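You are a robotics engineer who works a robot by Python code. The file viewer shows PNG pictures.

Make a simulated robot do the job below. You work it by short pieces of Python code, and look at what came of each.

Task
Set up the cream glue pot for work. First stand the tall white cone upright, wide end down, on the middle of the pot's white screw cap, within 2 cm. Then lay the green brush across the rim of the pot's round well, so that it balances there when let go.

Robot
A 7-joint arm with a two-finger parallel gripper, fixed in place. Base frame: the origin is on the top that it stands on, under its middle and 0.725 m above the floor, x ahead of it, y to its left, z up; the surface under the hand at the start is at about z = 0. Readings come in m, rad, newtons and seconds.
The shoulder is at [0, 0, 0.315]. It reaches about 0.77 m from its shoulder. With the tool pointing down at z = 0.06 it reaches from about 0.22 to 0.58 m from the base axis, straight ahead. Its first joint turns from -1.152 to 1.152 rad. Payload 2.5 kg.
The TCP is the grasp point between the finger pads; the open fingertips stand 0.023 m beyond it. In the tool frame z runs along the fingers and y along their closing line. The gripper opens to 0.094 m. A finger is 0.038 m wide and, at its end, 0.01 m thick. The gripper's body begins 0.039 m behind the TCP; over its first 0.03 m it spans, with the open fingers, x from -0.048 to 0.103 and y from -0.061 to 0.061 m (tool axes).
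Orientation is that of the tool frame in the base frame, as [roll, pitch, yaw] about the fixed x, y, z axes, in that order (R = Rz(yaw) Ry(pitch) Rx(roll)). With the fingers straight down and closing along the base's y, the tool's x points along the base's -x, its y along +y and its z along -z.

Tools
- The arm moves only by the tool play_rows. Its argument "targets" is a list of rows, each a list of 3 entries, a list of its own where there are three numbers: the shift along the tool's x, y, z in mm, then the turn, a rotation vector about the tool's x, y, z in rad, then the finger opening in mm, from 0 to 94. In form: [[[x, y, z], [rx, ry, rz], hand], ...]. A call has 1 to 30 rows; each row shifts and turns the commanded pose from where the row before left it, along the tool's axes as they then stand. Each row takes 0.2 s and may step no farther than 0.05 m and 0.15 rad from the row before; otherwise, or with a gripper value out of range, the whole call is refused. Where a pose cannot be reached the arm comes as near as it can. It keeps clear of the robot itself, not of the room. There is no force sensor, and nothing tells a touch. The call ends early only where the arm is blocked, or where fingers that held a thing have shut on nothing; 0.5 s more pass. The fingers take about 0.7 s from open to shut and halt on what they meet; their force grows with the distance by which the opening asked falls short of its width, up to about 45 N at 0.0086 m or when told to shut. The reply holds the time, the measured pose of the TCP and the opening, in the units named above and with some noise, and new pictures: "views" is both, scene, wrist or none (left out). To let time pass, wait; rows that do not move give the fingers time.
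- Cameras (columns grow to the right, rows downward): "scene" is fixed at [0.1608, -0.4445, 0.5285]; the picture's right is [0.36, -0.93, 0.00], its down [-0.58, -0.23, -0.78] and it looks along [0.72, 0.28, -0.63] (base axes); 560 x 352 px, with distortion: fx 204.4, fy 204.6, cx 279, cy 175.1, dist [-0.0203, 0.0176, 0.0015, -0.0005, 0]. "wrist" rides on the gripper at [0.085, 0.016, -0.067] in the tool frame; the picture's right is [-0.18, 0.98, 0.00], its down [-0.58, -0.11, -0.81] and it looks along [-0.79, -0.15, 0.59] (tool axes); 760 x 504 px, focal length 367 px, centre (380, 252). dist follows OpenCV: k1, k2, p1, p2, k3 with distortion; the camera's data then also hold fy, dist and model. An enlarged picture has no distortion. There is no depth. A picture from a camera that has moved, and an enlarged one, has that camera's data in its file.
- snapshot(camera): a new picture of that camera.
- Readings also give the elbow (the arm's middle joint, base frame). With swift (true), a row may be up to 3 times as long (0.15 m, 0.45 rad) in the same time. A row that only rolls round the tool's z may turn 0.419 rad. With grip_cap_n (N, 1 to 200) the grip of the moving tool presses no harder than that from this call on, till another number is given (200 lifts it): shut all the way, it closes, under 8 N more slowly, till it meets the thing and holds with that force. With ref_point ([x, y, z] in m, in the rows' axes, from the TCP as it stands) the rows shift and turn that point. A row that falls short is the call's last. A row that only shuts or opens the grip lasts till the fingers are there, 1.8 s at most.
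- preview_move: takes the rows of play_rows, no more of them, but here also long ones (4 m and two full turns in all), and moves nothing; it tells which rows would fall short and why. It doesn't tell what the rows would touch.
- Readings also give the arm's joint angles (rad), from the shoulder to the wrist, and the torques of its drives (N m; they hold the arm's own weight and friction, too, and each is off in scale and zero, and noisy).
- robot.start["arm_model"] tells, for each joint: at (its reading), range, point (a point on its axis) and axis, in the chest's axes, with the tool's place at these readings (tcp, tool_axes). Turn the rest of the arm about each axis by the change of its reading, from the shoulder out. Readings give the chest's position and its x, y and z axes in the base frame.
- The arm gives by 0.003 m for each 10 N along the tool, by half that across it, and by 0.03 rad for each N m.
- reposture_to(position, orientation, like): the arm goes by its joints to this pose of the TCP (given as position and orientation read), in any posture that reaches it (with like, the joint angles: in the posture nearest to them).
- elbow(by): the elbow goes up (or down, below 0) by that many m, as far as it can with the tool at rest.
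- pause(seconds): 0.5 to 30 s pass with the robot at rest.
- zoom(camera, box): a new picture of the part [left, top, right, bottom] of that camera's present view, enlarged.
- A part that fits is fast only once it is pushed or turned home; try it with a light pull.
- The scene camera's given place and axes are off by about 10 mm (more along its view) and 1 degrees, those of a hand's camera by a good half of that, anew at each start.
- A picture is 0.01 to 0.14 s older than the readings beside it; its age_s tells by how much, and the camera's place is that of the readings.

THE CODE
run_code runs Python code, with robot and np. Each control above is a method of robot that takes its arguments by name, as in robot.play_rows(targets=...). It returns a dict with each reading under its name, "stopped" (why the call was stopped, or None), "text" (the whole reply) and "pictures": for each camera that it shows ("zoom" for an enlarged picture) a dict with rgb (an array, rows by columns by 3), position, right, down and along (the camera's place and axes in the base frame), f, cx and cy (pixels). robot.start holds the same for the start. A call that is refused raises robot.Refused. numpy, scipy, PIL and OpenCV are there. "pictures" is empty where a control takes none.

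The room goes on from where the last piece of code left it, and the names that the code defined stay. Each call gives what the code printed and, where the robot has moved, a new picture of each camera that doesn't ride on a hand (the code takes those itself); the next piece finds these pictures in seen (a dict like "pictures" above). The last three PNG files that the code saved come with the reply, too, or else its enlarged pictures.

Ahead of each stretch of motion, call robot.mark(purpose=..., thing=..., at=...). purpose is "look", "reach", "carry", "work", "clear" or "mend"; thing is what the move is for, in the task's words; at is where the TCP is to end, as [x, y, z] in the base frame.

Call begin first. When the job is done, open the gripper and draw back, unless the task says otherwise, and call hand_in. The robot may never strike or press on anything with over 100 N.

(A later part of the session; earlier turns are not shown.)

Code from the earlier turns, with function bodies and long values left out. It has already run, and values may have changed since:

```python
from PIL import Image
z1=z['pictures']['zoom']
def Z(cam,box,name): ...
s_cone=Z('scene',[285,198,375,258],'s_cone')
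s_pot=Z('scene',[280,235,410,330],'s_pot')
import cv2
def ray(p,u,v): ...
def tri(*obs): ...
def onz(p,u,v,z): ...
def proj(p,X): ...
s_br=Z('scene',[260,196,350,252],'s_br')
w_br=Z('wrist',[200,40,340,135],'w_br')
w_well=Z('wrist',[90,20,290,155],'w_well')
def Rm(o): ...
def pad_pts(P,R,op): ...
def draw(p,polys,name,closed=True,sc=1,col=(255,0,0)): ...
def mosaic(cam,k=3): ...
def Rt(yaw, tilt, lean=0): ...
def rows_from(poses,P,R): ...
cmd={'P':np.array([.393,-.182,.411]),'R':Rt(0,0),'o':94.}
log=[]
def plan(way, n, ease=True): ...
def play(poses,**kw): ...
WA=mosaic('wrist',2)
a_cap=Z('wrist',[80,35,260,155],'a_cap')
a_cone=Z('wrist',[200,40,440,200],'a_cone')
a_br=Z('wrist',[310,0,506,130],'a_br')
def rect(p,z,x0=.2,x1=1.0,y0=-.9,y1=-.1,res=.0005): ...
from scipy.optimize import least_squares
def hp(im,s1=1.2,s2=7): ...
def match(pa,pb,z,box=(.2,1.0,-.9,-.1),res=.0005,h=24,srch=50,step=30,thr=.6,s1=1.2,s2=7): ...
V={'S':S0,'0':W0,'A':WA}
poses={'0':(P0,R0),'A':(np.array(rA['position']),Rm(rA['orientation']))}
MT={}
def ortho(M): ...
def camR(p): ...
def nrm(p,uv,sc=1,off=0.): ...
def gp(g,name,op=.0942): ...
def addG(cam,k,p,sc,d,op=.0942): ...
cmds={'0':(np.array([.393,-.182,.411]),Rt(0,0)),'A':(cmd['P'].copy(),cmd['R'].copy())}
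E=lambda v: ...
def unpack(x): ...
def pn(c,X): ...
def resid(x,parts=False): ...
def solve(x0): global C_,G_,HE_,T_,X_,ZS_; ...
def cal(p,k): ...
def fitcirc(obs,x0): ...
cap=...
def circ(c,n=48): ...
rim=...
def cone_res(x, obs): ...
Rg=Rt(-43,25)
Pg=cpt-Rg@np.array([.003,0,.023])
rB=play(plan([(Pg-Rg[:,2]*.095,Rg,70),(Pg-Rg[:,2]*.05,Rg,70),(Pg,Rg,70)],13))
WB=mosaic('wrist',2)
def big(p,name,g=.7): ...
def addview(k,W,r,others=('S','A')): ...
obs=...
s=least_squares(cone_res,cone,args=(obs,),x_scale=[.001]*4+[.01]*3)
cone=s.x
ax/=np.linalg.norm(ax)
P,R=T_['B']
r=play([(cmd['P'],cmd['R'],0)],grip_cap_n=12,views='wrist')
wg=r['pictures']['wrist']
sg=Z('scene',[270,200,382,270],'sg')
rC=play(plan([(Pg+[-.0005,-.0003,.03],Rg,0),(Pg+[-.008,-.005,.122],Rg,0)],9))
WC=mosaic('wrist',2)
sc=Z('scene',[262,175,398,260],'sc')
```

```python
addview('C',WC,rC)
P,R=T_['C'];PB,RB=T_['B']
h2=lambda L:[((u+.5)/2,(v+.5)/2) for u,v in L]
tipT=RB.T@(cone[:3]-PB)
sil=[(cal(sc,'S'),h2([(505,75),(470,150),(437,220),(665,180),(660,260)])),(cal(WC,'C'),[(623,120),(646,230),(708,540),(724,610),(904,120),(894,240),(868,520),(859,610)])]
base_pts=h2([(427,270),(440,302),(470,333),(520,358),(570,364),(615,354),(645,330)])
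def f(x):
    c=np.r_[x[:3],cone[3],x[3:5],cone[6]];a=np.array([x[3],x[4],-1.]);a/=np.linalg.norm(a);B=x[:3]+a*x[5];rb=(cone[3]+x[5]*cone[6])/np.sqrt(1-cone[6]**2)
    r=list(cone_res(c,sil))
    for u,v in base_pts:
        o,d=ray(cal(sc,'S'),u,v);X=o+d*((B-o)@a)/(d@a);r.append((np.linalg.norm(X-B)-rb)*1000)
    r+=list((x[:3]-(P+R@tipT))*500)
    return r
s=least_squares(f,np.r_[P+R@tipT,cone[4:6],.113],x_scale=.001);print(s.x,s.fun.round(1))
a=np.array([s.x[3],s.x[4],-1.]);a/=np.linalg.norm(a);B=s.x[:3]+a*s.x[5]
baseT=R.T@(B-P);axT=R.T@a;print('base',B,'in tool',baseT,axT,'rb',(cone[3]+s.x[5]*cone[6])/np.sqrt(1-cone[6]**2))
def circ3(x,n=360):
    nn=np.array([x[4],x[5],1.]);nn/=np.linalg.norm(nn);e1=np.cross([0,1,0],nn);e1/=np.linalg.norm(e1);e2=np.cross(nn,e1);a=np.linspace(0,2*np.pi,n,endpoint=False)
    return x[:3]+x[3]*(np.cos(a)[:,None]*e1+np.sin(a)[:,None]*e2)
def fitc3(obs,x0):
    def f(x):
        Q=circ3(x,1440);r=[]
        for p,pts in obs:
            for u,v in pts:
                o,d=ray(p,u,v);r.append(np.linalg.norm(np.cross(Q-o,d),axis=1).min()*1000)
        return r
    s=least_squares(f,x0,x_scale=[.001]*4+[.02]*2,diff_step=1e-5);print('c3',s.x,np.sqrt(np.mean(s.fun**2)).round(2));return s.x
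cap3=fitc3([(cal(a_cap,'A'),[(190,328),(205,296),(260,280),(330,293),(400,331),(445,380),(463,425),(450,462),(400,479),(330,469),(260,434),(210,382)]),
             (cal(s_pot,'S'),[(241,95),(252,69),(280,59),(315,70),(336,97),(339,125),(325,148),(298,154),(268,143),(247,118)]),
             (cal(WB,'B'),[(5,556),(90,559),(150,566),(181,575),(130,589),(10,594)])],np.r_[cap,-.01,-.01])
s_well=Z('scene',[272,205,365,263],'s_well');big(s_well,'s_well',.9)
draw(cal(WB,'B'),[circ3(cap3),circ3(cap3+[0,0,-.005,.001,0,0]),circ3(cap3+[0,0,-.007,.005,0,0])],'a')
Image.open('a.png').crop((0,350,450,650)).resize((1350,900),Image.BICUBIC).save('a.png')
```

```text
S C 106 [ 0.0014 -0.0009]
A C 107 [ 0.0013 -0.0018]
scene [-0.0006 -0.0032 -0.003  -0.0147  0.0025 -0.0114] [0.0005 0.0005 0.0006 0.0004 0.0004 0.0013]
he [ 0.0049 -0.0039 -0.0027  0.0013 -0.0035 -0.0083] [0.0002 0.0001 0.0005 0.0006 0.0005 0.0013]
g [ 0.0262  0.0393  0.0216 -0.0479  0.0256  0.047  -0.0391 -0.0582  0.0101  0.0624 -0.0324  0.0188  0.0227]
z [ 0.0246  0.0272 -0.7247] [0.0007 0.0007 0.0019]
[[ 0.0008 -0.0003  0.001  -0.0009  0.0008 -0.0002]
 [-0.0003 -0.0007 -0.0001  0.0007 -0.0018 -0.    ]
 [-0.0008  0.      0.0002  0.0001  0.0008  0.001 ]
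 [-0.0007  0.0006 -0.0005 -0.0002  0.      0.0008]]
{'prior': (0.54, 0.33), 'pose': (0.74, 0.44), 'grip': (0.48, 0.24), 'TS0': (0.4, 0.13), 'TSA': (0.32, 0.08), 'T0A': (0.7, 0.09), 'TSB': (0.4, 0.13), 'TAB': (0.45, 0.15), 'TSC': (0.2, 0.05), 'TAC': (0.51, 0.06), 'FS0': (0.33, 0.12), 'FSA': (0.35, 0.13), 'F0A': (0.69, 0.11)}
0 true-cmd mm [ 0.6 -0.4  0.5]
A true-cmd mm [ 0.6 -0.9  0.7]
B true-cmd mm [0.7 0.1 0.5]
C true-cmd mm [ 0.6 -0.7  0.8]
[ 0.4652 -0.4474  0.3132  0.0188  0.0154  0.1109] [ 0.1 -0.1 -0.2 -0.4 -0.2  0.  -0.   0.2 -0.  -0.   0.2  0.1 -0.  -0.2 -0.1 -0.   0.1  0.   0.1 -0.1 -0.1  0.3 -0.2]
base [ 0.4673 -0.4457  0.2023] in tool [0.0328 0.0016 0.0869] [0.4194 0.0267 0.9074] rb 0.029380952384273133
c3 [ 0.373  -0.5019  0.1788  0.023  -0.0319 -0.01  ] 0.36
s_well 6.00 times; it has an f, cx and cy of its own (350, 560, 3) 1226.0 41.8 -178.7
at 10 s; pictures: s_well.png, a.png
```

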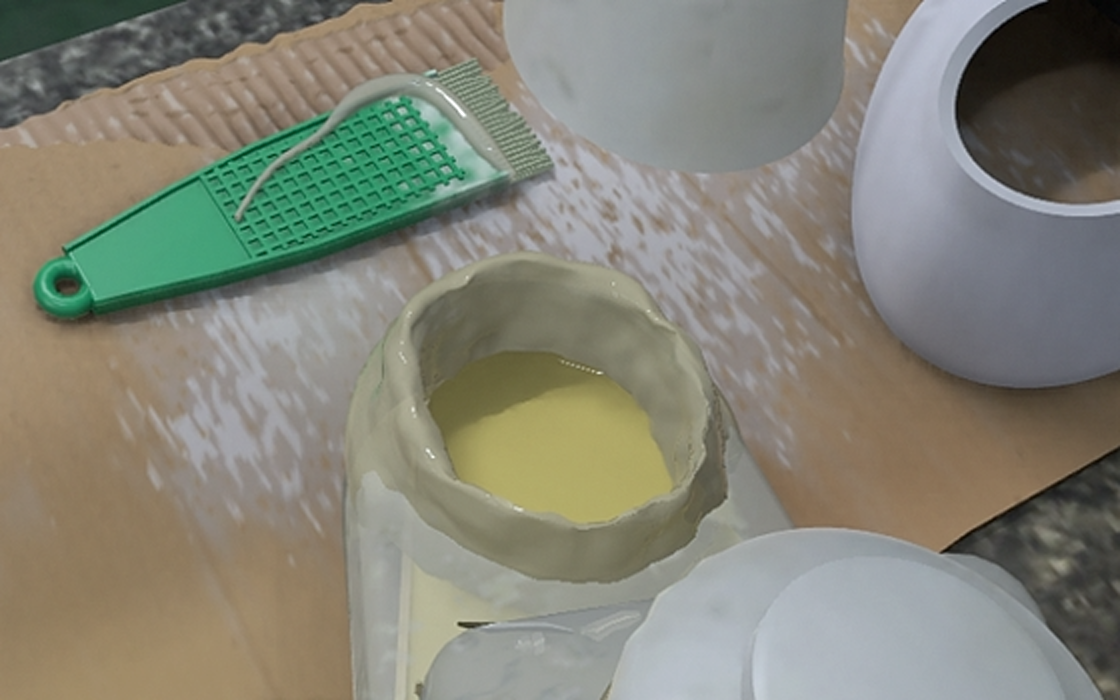

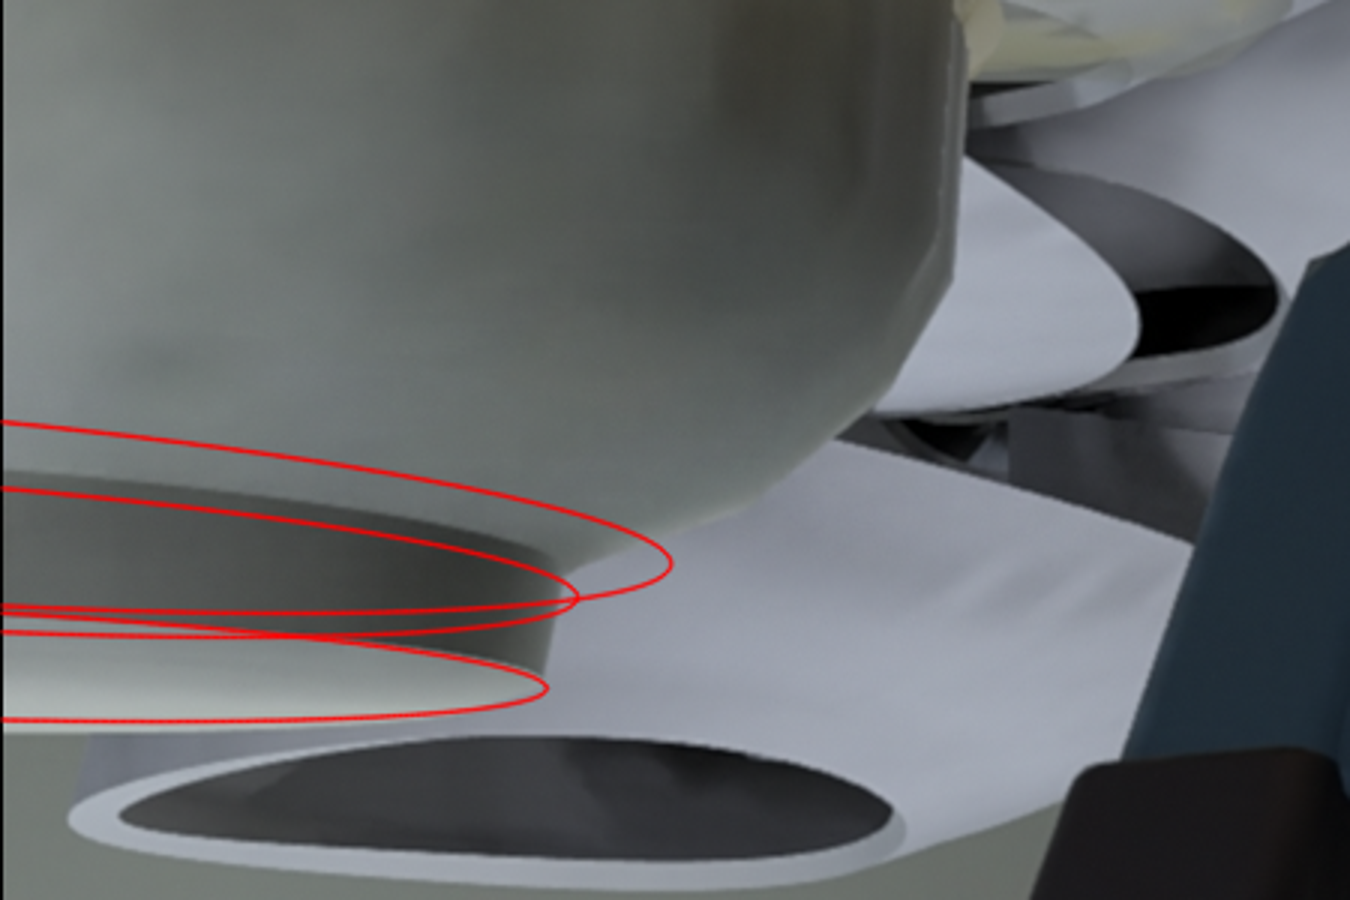

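```python
nup=np.array([-.022,-.013,1.]);nup/=np.linalg.norm(nup)
Rp=E(nup*np.radians(-9))@Rg
bias=np.array([.0006,-.0006,.0007])
def Pplace(h): return cap3[:3]+nup*h-Rp@baseT-bias
print(Pplace(0))
robot.mark(purpose='carry',thing='tall white cone',at=Pplace(-.001).tolist())
ps=plan([((cmd['P']+Pplace(.024))/2+[0,0,.005],E(nup*np.radians(-4.5))@Rg,0),(Pplace(.019)+[.003,.002,0],Rp,0),(Pplace(.008),Rp,0)],9)
ps+=[(Pplace(h),Rp,0) for h in (.004,.001,-.001)]
rD=play(ps)
WD=mosaic('wrist',2);Image.fromarray(WD['rgb']).save('WD.png')
sd=Z('scene',[290,215,410,300],'sd');big(sd,'sd',.9)
```

```text
[ 0.367  -0.4971  0.2708]
t: 12.5
position: [0.3667, -0.4978, 0.2701]
orientation: [3.139, 0.434, 2.231]
opening: 0.0342
joint angles: [0.843, 0.899, -0.206, 0.958, 0.229, 0.869, -0.138]
joint torques: [0.78, -13.27, -0.23, -4.93, -0.02, -0.54, -0.06]
elbow: [0.1643, -0.1929, 0.4813]
joints allow a turn about the tool's z of: [3.491, -3.142]
chest position: [0.0001, 0.0004, 0.3148]
chest axes: [[1.0, 0.0, 0.0], [0.0, 1.0, 0.0], [0.0, 0.0, 1.0]]
stopped None err mm [-0.3 -0.7  0.3] rot err [-0.0003 -0.0022 -0.002 ]
pos sd [0. 0. 0.] axis sd [0. 0. 0.]
sd 4.10 times; it has an f, cx and cy of its own (350, 560, 3) 838.5 -12.9 -163.4
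at 12 s; pictures: scene, WD.png, sd.png
```

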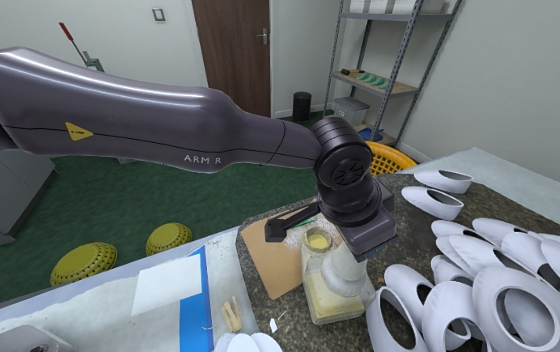

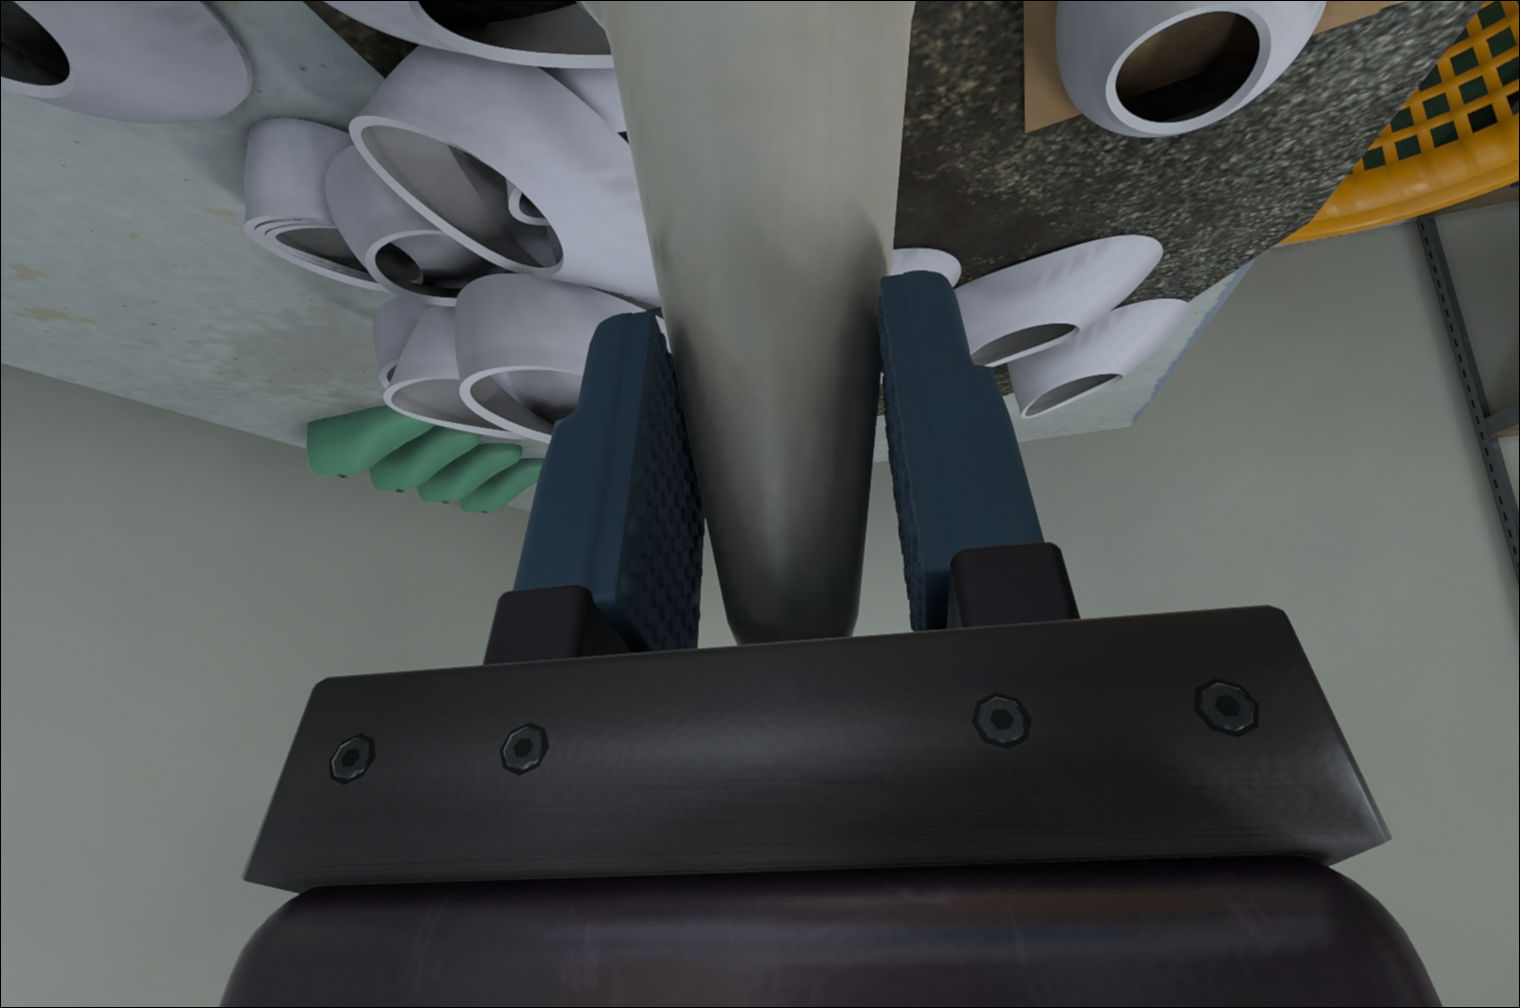

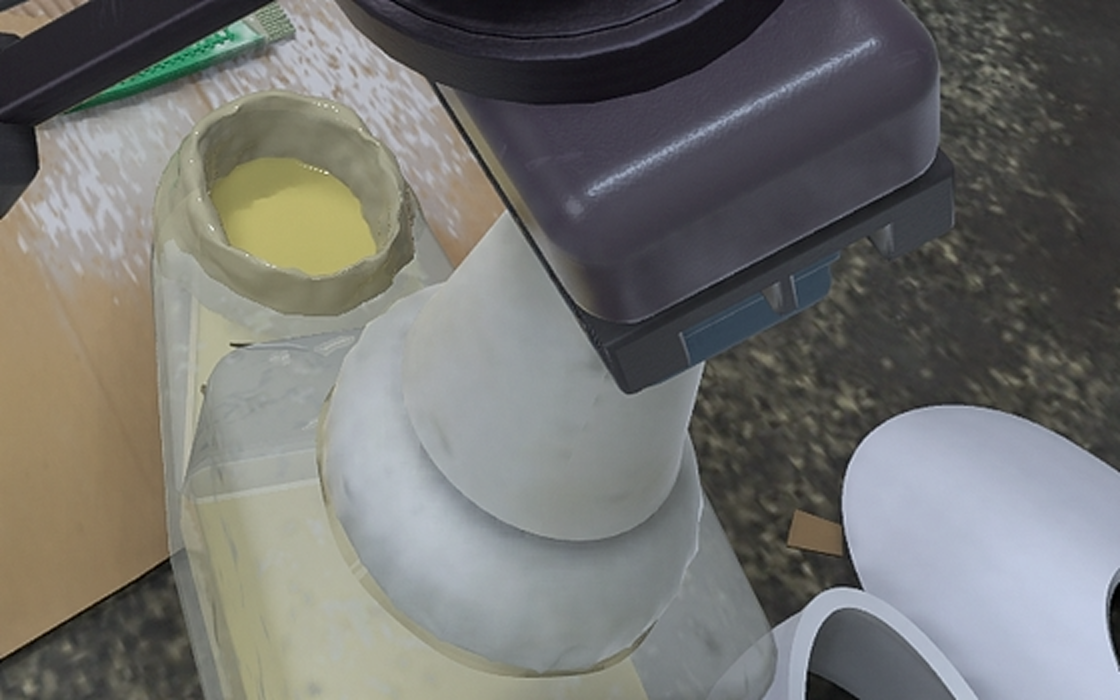

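```python
addview('D',WD,rD,others=('S','A','C'))
P,R=T_['D'];B=P+R@baseT;a=-R@axT;print('base',B,'cap',cap3[:3])
draw(cal(sd,'S'),[circ3(np.r_[B,.0294,a[:2]/a[2]]),circ3(cap3)],'a',sc=2)
def edges(W):
    g=cv2.GaussianBlur(W['rgb'].astype(np.float32),(0,0),1.2);d=np.abs(np.gradient(g,axis=1)).sum(2);o=[]
    for u,v in [(617,85),(646,230),(710,550),(724,610),(733,634),(904,110),(896,210),(868,520),(859,610),(853,632)]:
        w=d[v-2:v+3,u-6:u+7].mean(0);w=np.maximum(w-w.max()*.5,0);o.append(u-6+(w*np.arange(13)).sum()/w.sum())
    return np.round(o,1)
print(edges(WC));print(edges(WD))
for r in log: print(r['joint torques'],r['position'],r['elbow'])
```

```text
S D 184 [-0.0025  0.0008]
A D 191 [-0.0026  0.    ]
C D 92 [-0.0025 -0.0001]
scene [-0.001  -0.0032 -0.0029 -0.0146  0.0027 -0.0117] [0.0005 0.0005 0.0006 0.0004 0.0003 0.0012]
he [ 0.005  -0.0038 -0.0027  0.0015 -0.0034 -0.008 ] [0.0002 0.0001 0.0005 0.0006 0.0005 0.0012]
g [ 0.0262  0.0393  0.0216 -0.0479  0.0256  0.047  -0.0391 -0.0582  0.0101  0.0624 -0.0324  0.0188  0.0227]
z [ 0.0243  0.0269 -0.7254] [0.0007 0.0007 0.0018]
[[ 0.0007 -0.0002  0.001  -0.0007  0.0008 -0.0002]
 [-0.0004 -0.0007 -0.0001  0.0008 -0.0018 -0.    ]
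 [-0.001  -0.0001  0.0001  0.0001  0.0008  0.001 ]
 [-0.0009  0.0005 -0.0006 -0.0004  0.0001  0.0008]
 [ 0.0006  0.0003  0.0008  0.0002  0.0006  0.    ]]
{'prior': (0.53, 0.33), 'pose': (0.75, 0.47), 'grip': (0.48, 0.23), 'TS0': (0.4, 0.13), 'TSA': (0.32, 0.07), 'T0A': (0.7, 0.09), 'TSB': (0.4, 0.13), 'TAB': (0.45, 0.16), 'TSC': (0.2, 0.04), 'TAC': (0.51, 0.06), 'TSD': (0.18, 0.05), 'TAD': (0.42, 0.07), 'TCD': (0.18, 0.04), 'FS0': (0.33, 0.12), 'FSA': (0.35, 0.13), 'F0A': (0.69, 0.11)}
0 true-cmd mm [ 0.5 -0.3  0.5]
A true-cmd mm [ 0.5 -0.9  0.7]
B true-cmd mm [0.5 0.  0.3]
C true-cmd mm [ 0.4 -0.8  0.7]
D true-cmd mm [ 0.2 -0.4  1.2]
base [ 0.3728 -0.5017  0.1783] cap [ 0.373  -0.5019  0.1788]
[616.9 645.  712.1 724.8 732.5 903.3 895.8 866.7 858.  852.4]
[617.7 646.  712.  724.9 732.5 903.9 895.8 866.7 857.9 852.3]
[0.79, -11.88, -0.04, -4.53, -0.12, -0.17, -0.08] [0.4059, -0.3002, 0.3558] [0.1605, -0.1034, 0.5459]
[0.93, -14.44, -0.15, -4.99, -0.04, -0.55, -0.03] [0.4701, -0.4361, 0.1724] [0.2173, -0.1787, 0.4201]
[0.66, -14.99, -0.27, -5.02, -0.06, -0.43, -0.02] [0.4687, -0.4375, 0.1721] [0.2173, -0.1787, 0.4201]
[0.82, -13.74, -0.28, -5.4, -0.06, -0.41, 0.01] [0.4619, -0.4425, 0.2954] [0.2025, -0.1737, 0.4569]
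[0.78, -13.27, -0.23, -4.93, -0.02, -0.54, -0.06] [0.3667, -0.4978, 0.2701] [0.1643, -0.1929, 0.4813]
at 12 s; pictures: a.png
```

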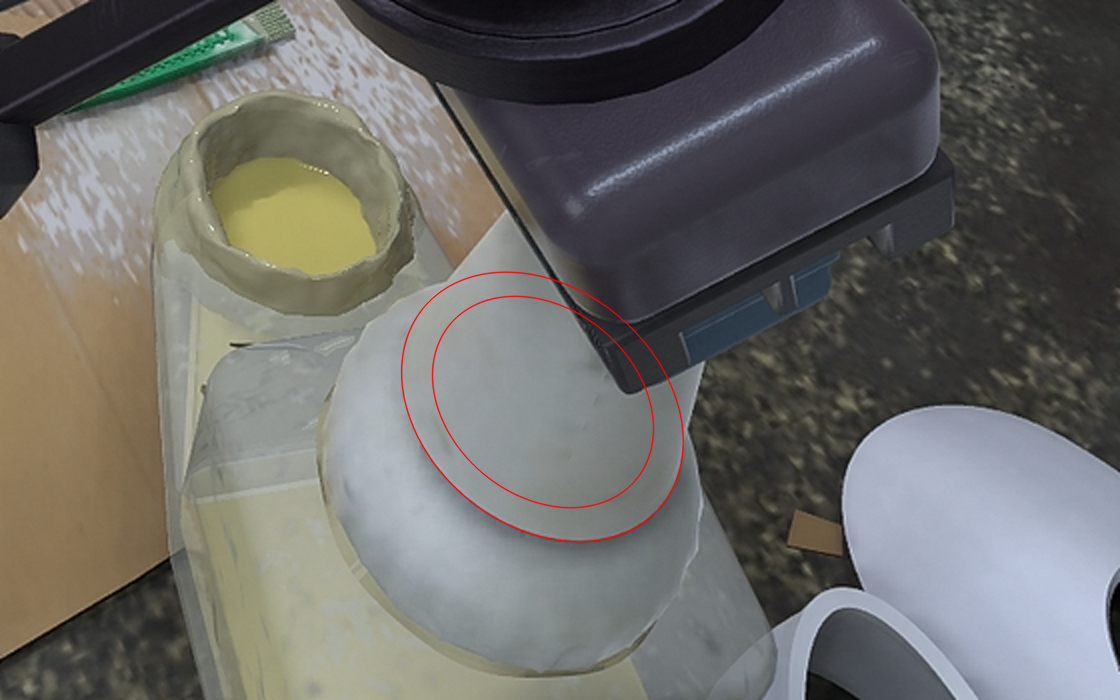

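```python
rE=play([(Pplace(h),Rp,0) for h in (-.0025,-.004)])
WE=mosaic('wrist',2);print(edges(WD));print(edges(WE))
def locate(W,r,refs=('S','A')):
    P,R=np.array(r['position']),Rm(r['orientation']);C_['t']=(P+R@HE_[0],R@HE_[1]);Xs=[];us=[]
    for a in refs:
        m=match(cal(V[a],a),cal(W,'t'),.026,srch=16)
        if not len(m): continue
        d=np.c_[nrm(V[a],m[:,:2]),np.ones(len(m))]@C_[a][1].T;z=np.where((m[:,4]>105)&(m[:,4]>m[:,6]+4),ZS_[1],ZS_[0])
        Xs.append(C_[a][0]+d*((z-C_[a][0][2])/d[:,2])[:,None]);us.append(nrm(W,m[:,2:4]))
    Xs=np.vstack(Xs);us=np.vstack(us)
    def f(x):
        P2=P+x[:3];R2=E(x[3:])@R
        return np.r_[((pn((P2+R2@HE_[0],R2@HE_[1]),Xs)-us)/.001).ravel(),x[:3]/.001,x[3:]/.001]
    s=least_squares(f,np.zeros(6),x_scale=.001,loss='cauchy');P2=P+s.x[:3];R2=E(s.x[3:])@R;C_['t']=(P2+R2@HE_[0],R2@HE_[1])
    print('located',len(Xs),P2,'minus cmd mm',((P2-cmd['P'])*1000).round(1),'med',np.median(abs(s.fun)).round(2));return P2,R2
P,R=locate(WE,rE,('D',));B=P+R@baseT;print(B)
se=Z('scene',[290,215,410,300],'se');a=-R@axT
draw(cal(se,'S'),[circ3(np.r_[B,.0294,a[:2]/a[2]])],'se',sc=2)
```

```text
t: 13.3
position: [0.3682, -0.4957, 0.267]
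orientation: [3.14, 0.432, 2.231]
opening: 0.0342
joint angles: [0.841, 0.902, -0.204, 0.962, 0.229, 0.86, -0.138]
joint torques: [0.87, -14.07, -0.35, -4.8, -0.05, -0.57, -0.07]
elbow: [0.164, -0.1935, 0.4795]
joints allow a turn about the tool's z of: [3.491, -3.142]
chest position: [0.0001, 0.0004, 0.3148]
chest axes: [[1.0, 0.0, 0.0], [0.0, 1.0, 0.0], [0.0, 0.0, 1.0]]
stopped None err mm [1.1 1.3 0.2] rot err [ 0.0007 -0.0002 -0.0024]
pos sd [0. 0. 0.] axis sd [0. 0. 0.]
[617.7 646.  712.  724.9 732.5 903.9 895.8 866.7 857.9 852.3]
[617.9 646.1 712.  724.9 732.5 903.9 895.8 866.7 857.9 852.3]
located 264 [ 0.3681 -0.4969  0.2672] minus cmd mm [1.  0.1 0.5] med 0.07
[ 0.3736 -0.5011  0.1746]
se 4.10 times; it has an f, cx and cy of its own (350, 560, 3) 838.5 -12.9 -163.4
at 13 s; pictures: scene, se.png
```

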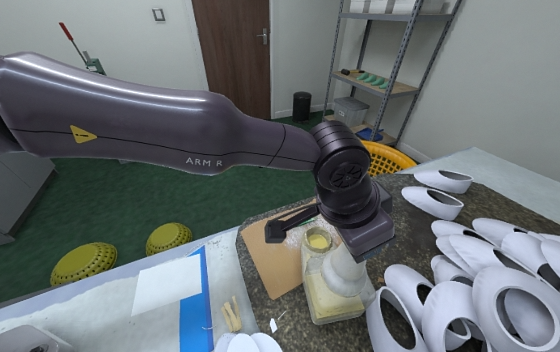

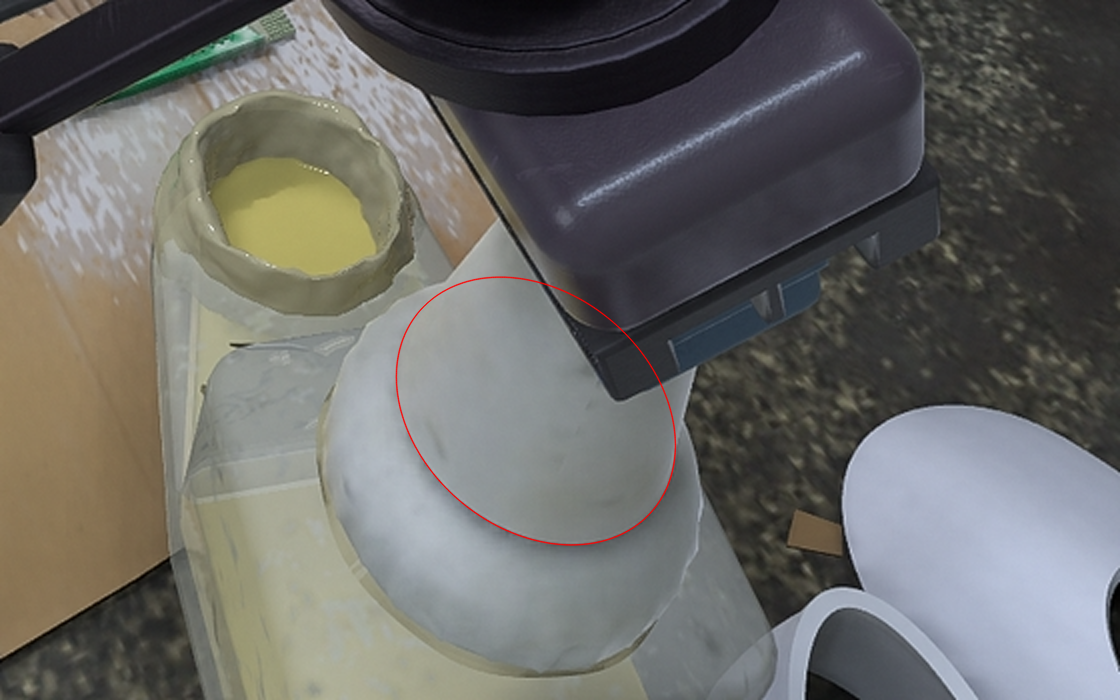

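```python
p=cal(WB,'B')
sil=np.array([(188,541),(205,533),(255,515),(275,498),(297,479),(317,443)],float)
for rr in (.0255,.0265,.0275,.0285):
    for dz in np.arange(-.005,-.015,-.0002):
        uv=proj(p,circ3(np.r_[cap3[:3]+nup*dz,rr,nup[:2]]));m=(uv[:,0]>192)
        if (uv[m,1]<=np.interp(uv[m,0],sil[:,0],sil[:,1])).all(): print(rr,round(dz,4));break
```

```text
0.0255 -0.0084
0.0265 -0.009
0.0275 -0.0096
0.0285 -0.0102
at 13 s; pictures: none, as the robot has not moved
```

```python
robot.mark(purpose='carry',thing='tall white cone',at=Pplace(-.0092).tolist())
rF=play([(Pplace(h)+[-.0003,-.0003,0],Rp,0) for h in (-.006,-.008,-.0092)])
WF=mosaic('wrist',2);print(edges(WE));print(edges(WF))
P,R=locate(WF,rF,('D',));B=P+R@baseT;print(B)
se=Z('scene',[290,215,410,300],'se');a=-R@axT
draw(cal(se,'S'),[circ3(np.r_[B,.0294,a[:2]/a[2]])],'se',sc=2)
```

```text
t: 14.1
position: [0.3663, -0.4982, 0.2624]
orientation: [3.14, 0.434, 2.231]
opening: 0.0342
joint angles: [0.843, 0.906, -0.202, 0.97, 0.23, 0.848, -0.14]
joint torques: [0.69, -13.43, -0.27, -4.94, -0.03, -0.51, -0.04]
elbow: [0.1618, -0.1935, 0.4776]
joints allow a turn about the tool's z of: [3.491, -3.142]
chest position: [0.0001, 0.0004, 0.3148]
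chest axes: [[1.0, 0.0, 0.0], [0.0, 1.0, 0.0], [0.0, 0.0, 1.0]]
stopped None err mm [-0.6 -1.   0.8] rot err [-0.0009 -0.0015 -0.0024]
pos sd [0. 0. 0.] axis sd [0. 0. 0.]
[617.9 646.1 712.  724.9 732.5 903.9 895.8 866.7 857.9 852.3]
[617.4 646.1 711.9 724.9 732.5 903.9 895.8 866.7 857.9 852.3]
located 242 [ 0.3676 -0.4973  0.2629] minus cmd mm [ 0.7 -0.   1.4] med 0.05
[ 0.3732 -0.5015  0.1703]
se 4.10 times; it has an f, cx and cy of its own (350, 560, 3) 838.5 -12.9 -163.4
at 14 s; pictures: scene, se.png
```

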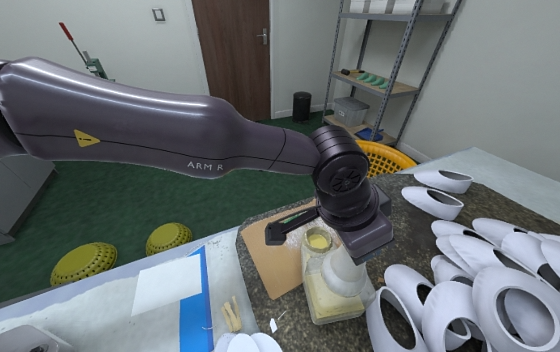

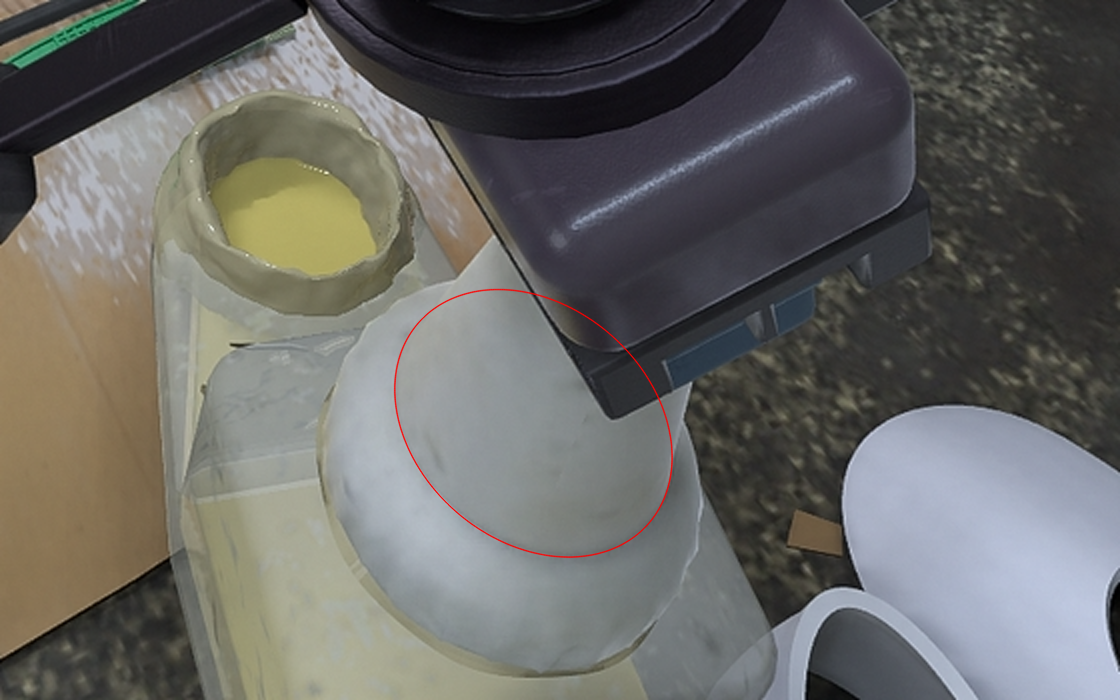

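```python
box=(.47,.60,-.43,-.30);res=.00025
ims=[rect(cal(p,k),.0325,*box,res) for p,k in ((s_well,'S'),(w_well,'0'),(a_br,'A'))]
Image.fromarray(np.hstack(ims)).save('a.png')
print('hole',tri((cal(s_br,'S'),108,203),(cal(w_br,'0'),452,80),(cal(a_br,'A'),430,55)))
print('string',tri((cal(s_br,'S'),198,168),(cal(w_br,'0'),373,244),(cal(a_br,'A'),394,237)))
box2=(.425,.525,-.49,-.39)
ims2=[rect(cal(p,k),.082,*box2,.0002) for p,k in ((s_well,'S'),(w_well,'0'),(a_cone,'A'))]
Image.fromarray(np.hstack(ims2)).save('b.png')
pa=np.array([.476-.373,-.4406+.5019,0]);pa/=np.linalg.norm(pa);pb=np.array([-pa[1],pa[0],0])
def tankbox(z,a=.052,b=.058): return np.array([[.374,-.501,z]+pa*i*a+pb*j*b for i,j in ((1,1),(1,-1),(-1,-1),(-1,1))])
draw(cal(z1,'S'),[tankbox(.025),tankbox(.125)],'c1');draw(cal(WA,'A'),[tankbox(.025),tankbox(.125)],'c2')
Image.fromarray(np.hstack([np.array(Image.open('c1.png')),np.array(Image.open('c2.png'))[:350,100:800]])).save('c.png')
import os;os.remove('c1.png');os.remove('c2.png')
```

```text
hole (array([ 0.496 , -0.3224,  0.0322]), [0.0002, 0.0001, 0.0001])
string (array([ 0.5287, -0.3555,  0.0339]), [0.0001, 0.0001, 0.0001])
at 14 s; pictures: a.png, b.png, c.png
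```

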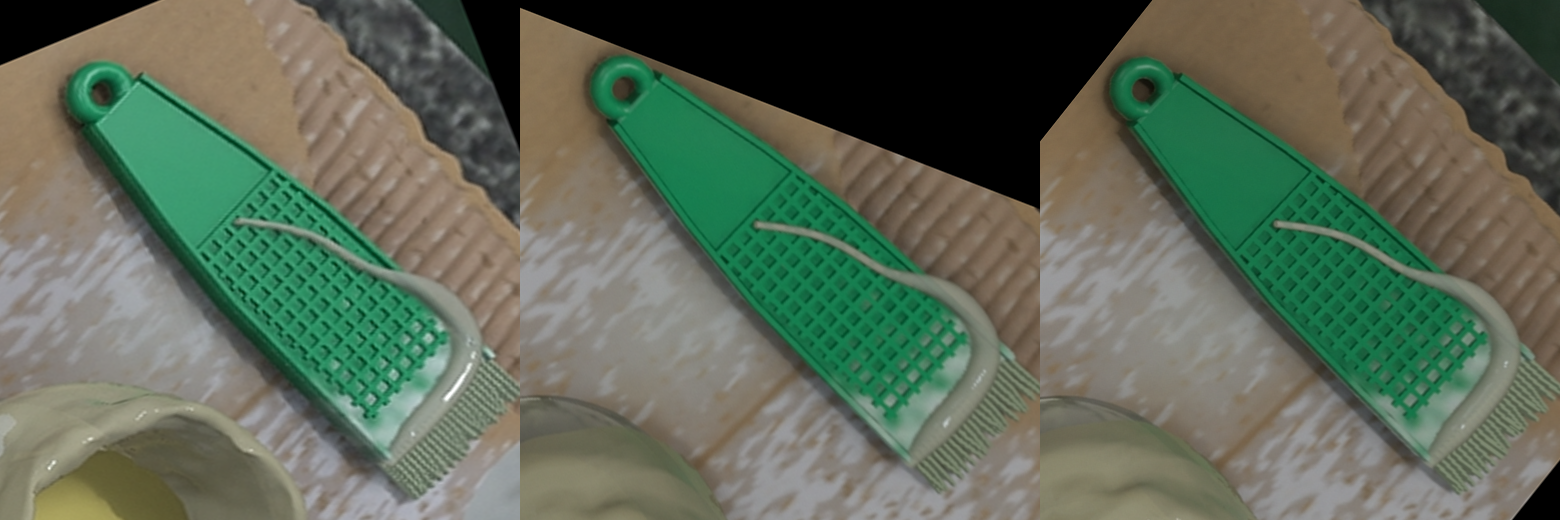

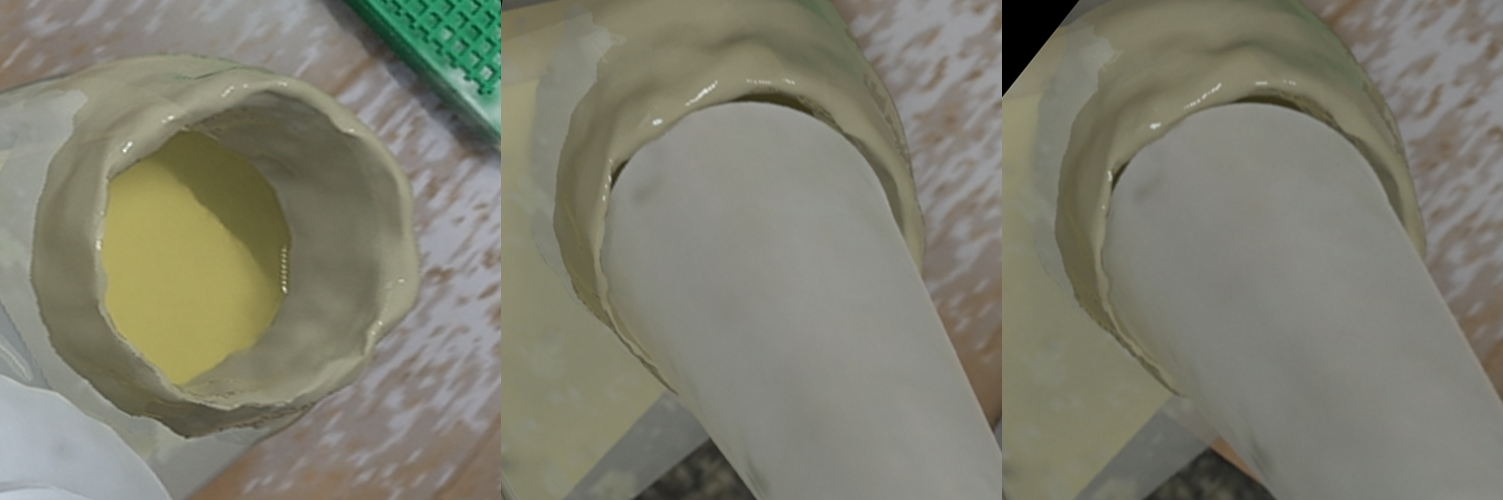

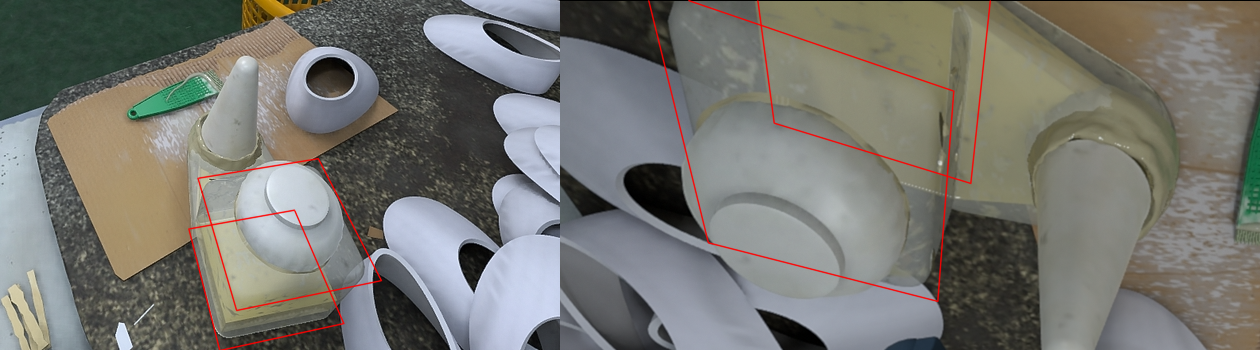

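```python
def boxpts(x0,x1,y0,y1,z0,z1,st=.006):
    g=np.meshgrid(*[np.linspace(a,b,max(2,int((b-a)/st)+1)) for a,b in ((x0,x1),(y0,y1),(z0,z1))]);return np.stack([k.ravel() for k in g],1)
def hand(o):
    o=o/2000
    return np.vstack([boxpts(-.019,.019,o,o+.015,-.039,.023),boxpts(-.019,.019,-o-.015,-o,-.039,.023),boxpts(-.03,.03,-.052,.052,-.095,-.039),boxpts(-.07,.05,-.05,.05,-.22,-.09),boxpts(.07,.125,-.012,.042,-.10,-.048)])
def clear(P,R,o):
    Q=P+hand(o)@R.T;d={}
    ctip=cap3[:3]+nup*(.111-.0095);s=np.clip((ctip-Q)@nup,0,.111);d['cone']=(np.linalg.norm(Q-(ctip-s[:,None]*nup),axis=1)-(.0107+.167*s)).min()
    def cyl(c,r,zt): return np.hypot(np.maximum(np.linalg.norm(Q[:,:2]-c,axis=1)-r,0),np.maximum(Q[:,2]-zt,0)).min()
    d['cap']=cyl(cap3[:2],.044,.172);d['well']=cyl(np.array([.476,-.440]),.041,.082)
    q=Q-[.374,-.501,0];d['tank']=np.linalg.norm(np.maximum(np.stack([abs(q@pa)-.052,abs(q@pb)-.058,q[:,2]-.135],1),0),axis=1).min()
    d['table']=Q[:,2].min()-.027
    return {k:round(v*1000) for k,v in d.items()}
hole=np.array([.496,-.3223,0]);yb=-43.5;ub=np.array([np.cos(np.radians(yb)),np.sin(np.radians(yb)),0])
Rb=Rt(yb,28);corner=np.array([.019,0,.023])
Pb=hole+ub*.066+[0,0,.0275]-Rb@corner-bias;print(Pb)
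Prel=Pplace(-.0102)+[-.0003,-.0003,0]
Ppre=Pb-Rb[:,2]*.035
save=dict(cmd);cmd.update(P=Prel,o=70)
P1=Prel-Rp[:,2]*.075
ps1=plan([(P1,Rp,70)],5)
cmd.update(P=P1)
ps2=plan([(np.array([.41,-.40,.30]),Rt(-48,26),66),(np.array([.495,-.345,.17]),Rb,60),(Ppre,Rb,60)],14)
cmd.update(save)
for p_,r_,o_ in ps1+ps2: print(p_,clear(p_,r_,o_))
print(clear(Pb,Rb,60))
print(robot.preview_move(targets=rows_from(ps1+ps2+[(Pb,Rb,60)],cmd['P'],cmd['R']))['text'])
```

```text
[ 0.5476 -0.3712  0.056 ]
[ 0.3643 -0.494   0.2695] {'cone': 19, 'cap': 69, 'well': 163, 'tank': 106, 'table': 214}
[ 0.3598 -0.4882  0.2854] {'cone': 22, 'cap': 85, 'well': 179, 'tank': 122, 'table': 229}
[ 0.3546 -0.4815  0.3038] {'cone': 25, 'cap': 103, 'well': 198, 'tank': 140, 'table': 248}
[ 0.3501 -0.4758  0.3197] {'cone': 33, 'cap': 119, 'well': 215, 'tank': 156, 'table': 264}
[ 0.3475 -0.4725  0.3287] {'cone': 40, 'cap': 128, 'well': 224, 'tank': 165, 'table': 273}
[ 0.3551 -0.4625  0.3273] {'cone': 32, 'cap': 127, 'well': 221, 'tank': 163, 'table': 271}
[ 0.3663 -0.4481  0.324 ] {'cone': 26, 'cap': 123, 'well': 217, 'tank': 160, 'table': 268}
[ 0.3804 -0.4306  0.318 ] {'cone': 23, 'cap': 118, 'well': 210, 'tank': 154, 'table': 262}
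[ 0.3968 -0.4123  0.3088] {'cone': 32, 'cap': 110, 'well': 202, 'tank': 145, 'table': 253}
[ 0.4145 -0.3962  0.2965] {'cone': 50, 'cap': 102, 'well': 190, 'tank': 133, 'table': 241}
[ 0.4327 -0.3805  0.277 ] {'cone': 70, 'cap': 92, 'well': 171, 'tank': 114, 'table': 221}
[ 0.4509 -0.3654  0.25  ] {'cone': 89, 'cap': 87, 'well': 144, 'tank': 95, 'table': 194}
[ 0.4685 -0.3533  0.2192] {'cone': 104, 'cap': 89, 'well': 113, 'tank': 82, 'table': 163}
[ 0.4849 -0.3463  0.1885] {'cone': 115, 'cap': 100, 'well': 83, 'tank': 82, 'table': 132}
[ 0.4998 -0.3452  0.1613] {'cone': 126, 'cap': 111, 'well': 57, 'tank': 90, 'table': 105}
[ 0.5125 -0.3475  0.1367] {'cone': 128, 'cap': 112, 'well': 34, 'tank': 92, 'table': 80}
[ 0.5228 -0.3516  0.1153] {'cone': 131, 'cap': 116, 'well': 18, 'tank': 93, 'table': 59}
[ 0.5305 -0.3562  0.0985] {'cone': 133, 'cap': 118, 'well': 12, 'tank': 95, 'table': 42}
[ 0.5357 -0.3599  0.0869] {'cone': 133, 'cap': 119, 'well': 13, 'tank': 96, 'table': 31}
{'cone': 135, 'cap': 119, 'well': 11, 'tank': 96, 'table': 0}
every row is in reach
at 14 s; pictures: scene
```

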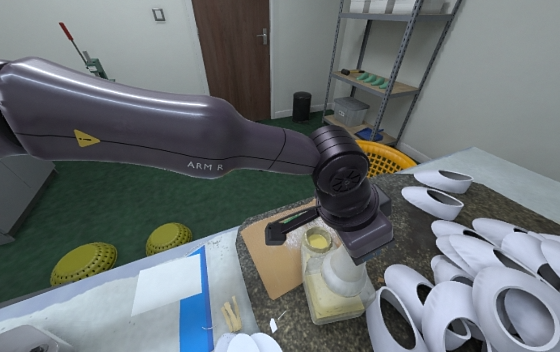

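```python
robot.mark(purpose='clear',thing='tall white cone',at=P1.tolist())
r=play([(Prel,Rp,0),(Prel,Rp,70)],views='wrist')
Image.fromarray(r['pictures']['wrist']['rgb']).save('a.png')
se=Z('scene',[290,215,410,300],'se');big(se,'se',1)
```

```text
t: 14.8
position: [0.3668, -0.4982, 0.2613]
orientation: [3.139, 0.434, 2.231]
opening: 0.0702
joint angles: [0.845, 0.908, -0.202, 0.974, 0.23, 0.843, -0.141]
joint torques: [0.51, -13.41, -0.36, -5.09, -0.04, -0.46, -0.02]
elbow: [0.1622, -0.1933, 0.4775]
joints allow a turn about the tool's z of: [3.491, -3.142]
chest position: [0.0001, 0.0004, 0.3148]
chest axes: [[1.0, 0.0, 0.0], [0.0, 1.0, 0.0], [0.0, 0.0, 1.0]]
stopped None err mm [-0.1 -1.   0.7] rot err [-0.0003 -0.0022 -0.002 ]
se 4.10 times; it has an f, cx and cy of its own (350, 560, 3) 838.5 -12.9 -163.4
at 15 s; pictures: scene, a.png, se.png
```

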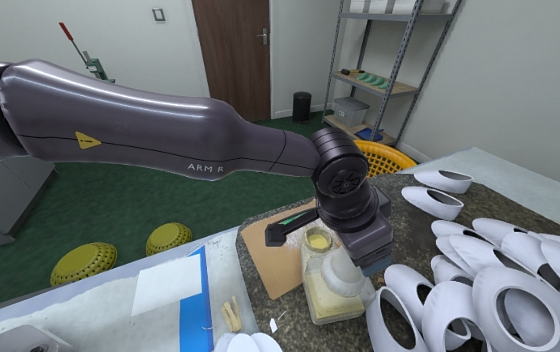

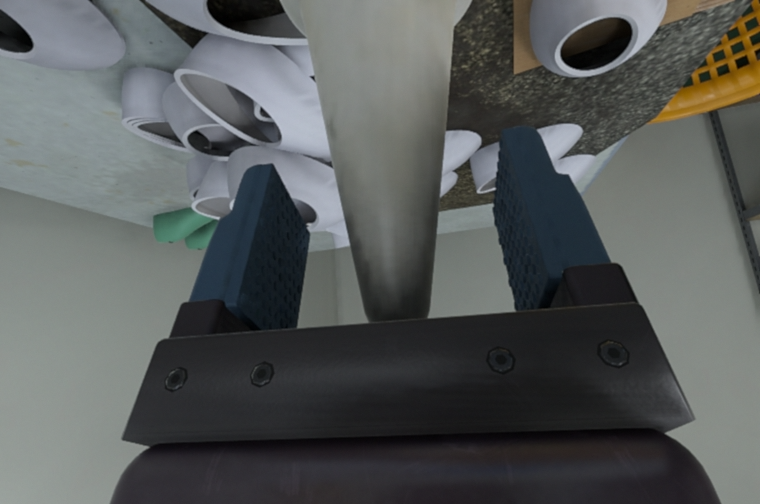

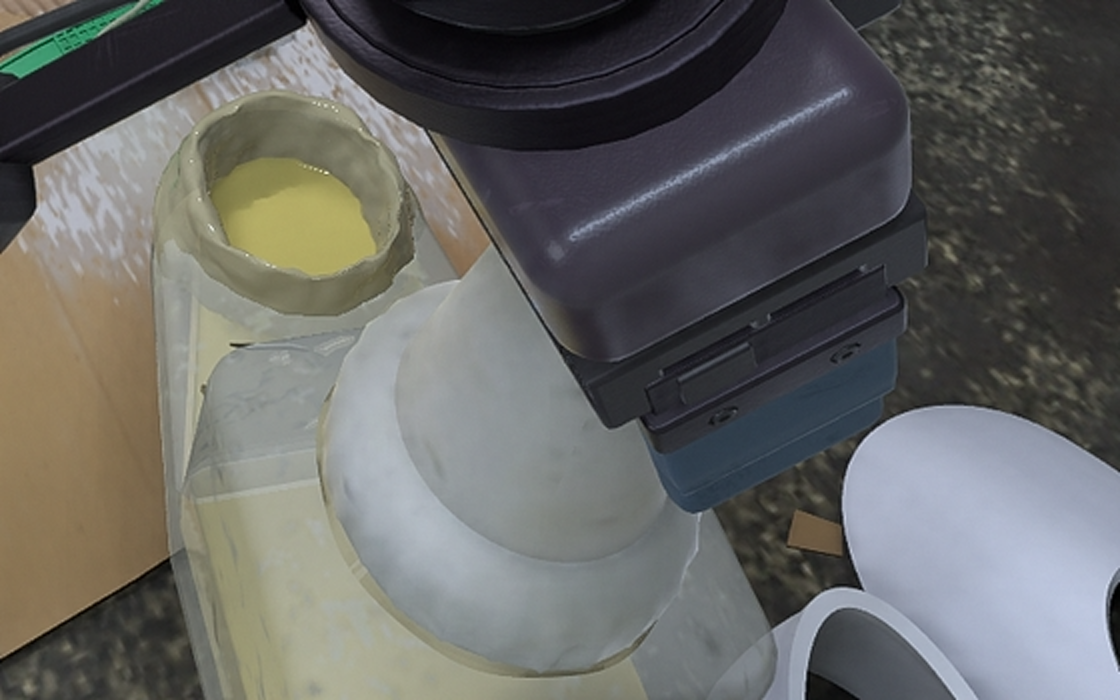

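```python
r=play(ps1,views='wrist');w_rel=r['pictures']['wrist'];r_rel=r
robot.mark(purpose='reach',thing='green brush',at=Pb.tolist())
rG=play(ps2)
WG=mosaic('wrist',2);Image.fromarray(WG['rgb']).save('WG.png')
sg=Z('scene',[225,180,417,300],'sg');big(sg,'sg',.8)
```

```text
t: 16.3
position: [0.3474, -0.4717, 0.3293]
orientation: [3.139, 0.432, 2.231]
opening: 0.0702
joint angles: [0.822, 0.717, -0.22, 1.087, 0.209, 0.922, -0.14]
joint torques: [0.35, -12.69, -0.48, -5.03, -0.09, -0.4, 0.01]
elbow: [0.1457, -0.162, 0.5224]
joints allow a turn about the tool's z of: [3.491, -2.967]
chest position: [0.0001, 0.0004, 0.3148]
chest axes: [[1.0, 0.0, 0.0], [0.0, 1.0, 0.0], [0.0, 0.0, 1.0]]
stopped None err mm [-0.1  0.8  0.6] rot err [ 0.0013 -0.001  -0.002 ]
t: 19.4
position: [0.5352, -0.3596, 0.0884]
orientation: [3.141, 0.485, 2.384]
opening: 0.0597
joint angles: [0.483, 1.302, -0.213, 0.819, 0.154, 0.557, 0.157]
joint torques: [0.9, -14.76, -0.64, -4.48, -0.11, -0.61, -0.03]
elbow: [0.258, -0.1424, 0.3683]
joints allow a turn about the tool's z of: [3.142, -3.665]
chest position: [0.0001, 0.0004, 0.3148]
chest axes: [[1.0, 0.0, 0.0], [0.0, 1.0, 0.0], [0.0, 0.0, 1.0]]
stopped None err mm [-0.5  0.3  1.5] rot err [0.0029 0.0023 0.0019]
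pos sd [0. 0. 0.] axis sd [0. 0. 0.]
sg 2.90 times; it has an f, cx and cy of its own (350, 560, 3) 593.1 156.9 -13.6
at 19 s; pictures: scene, WG.png, sg.png
```

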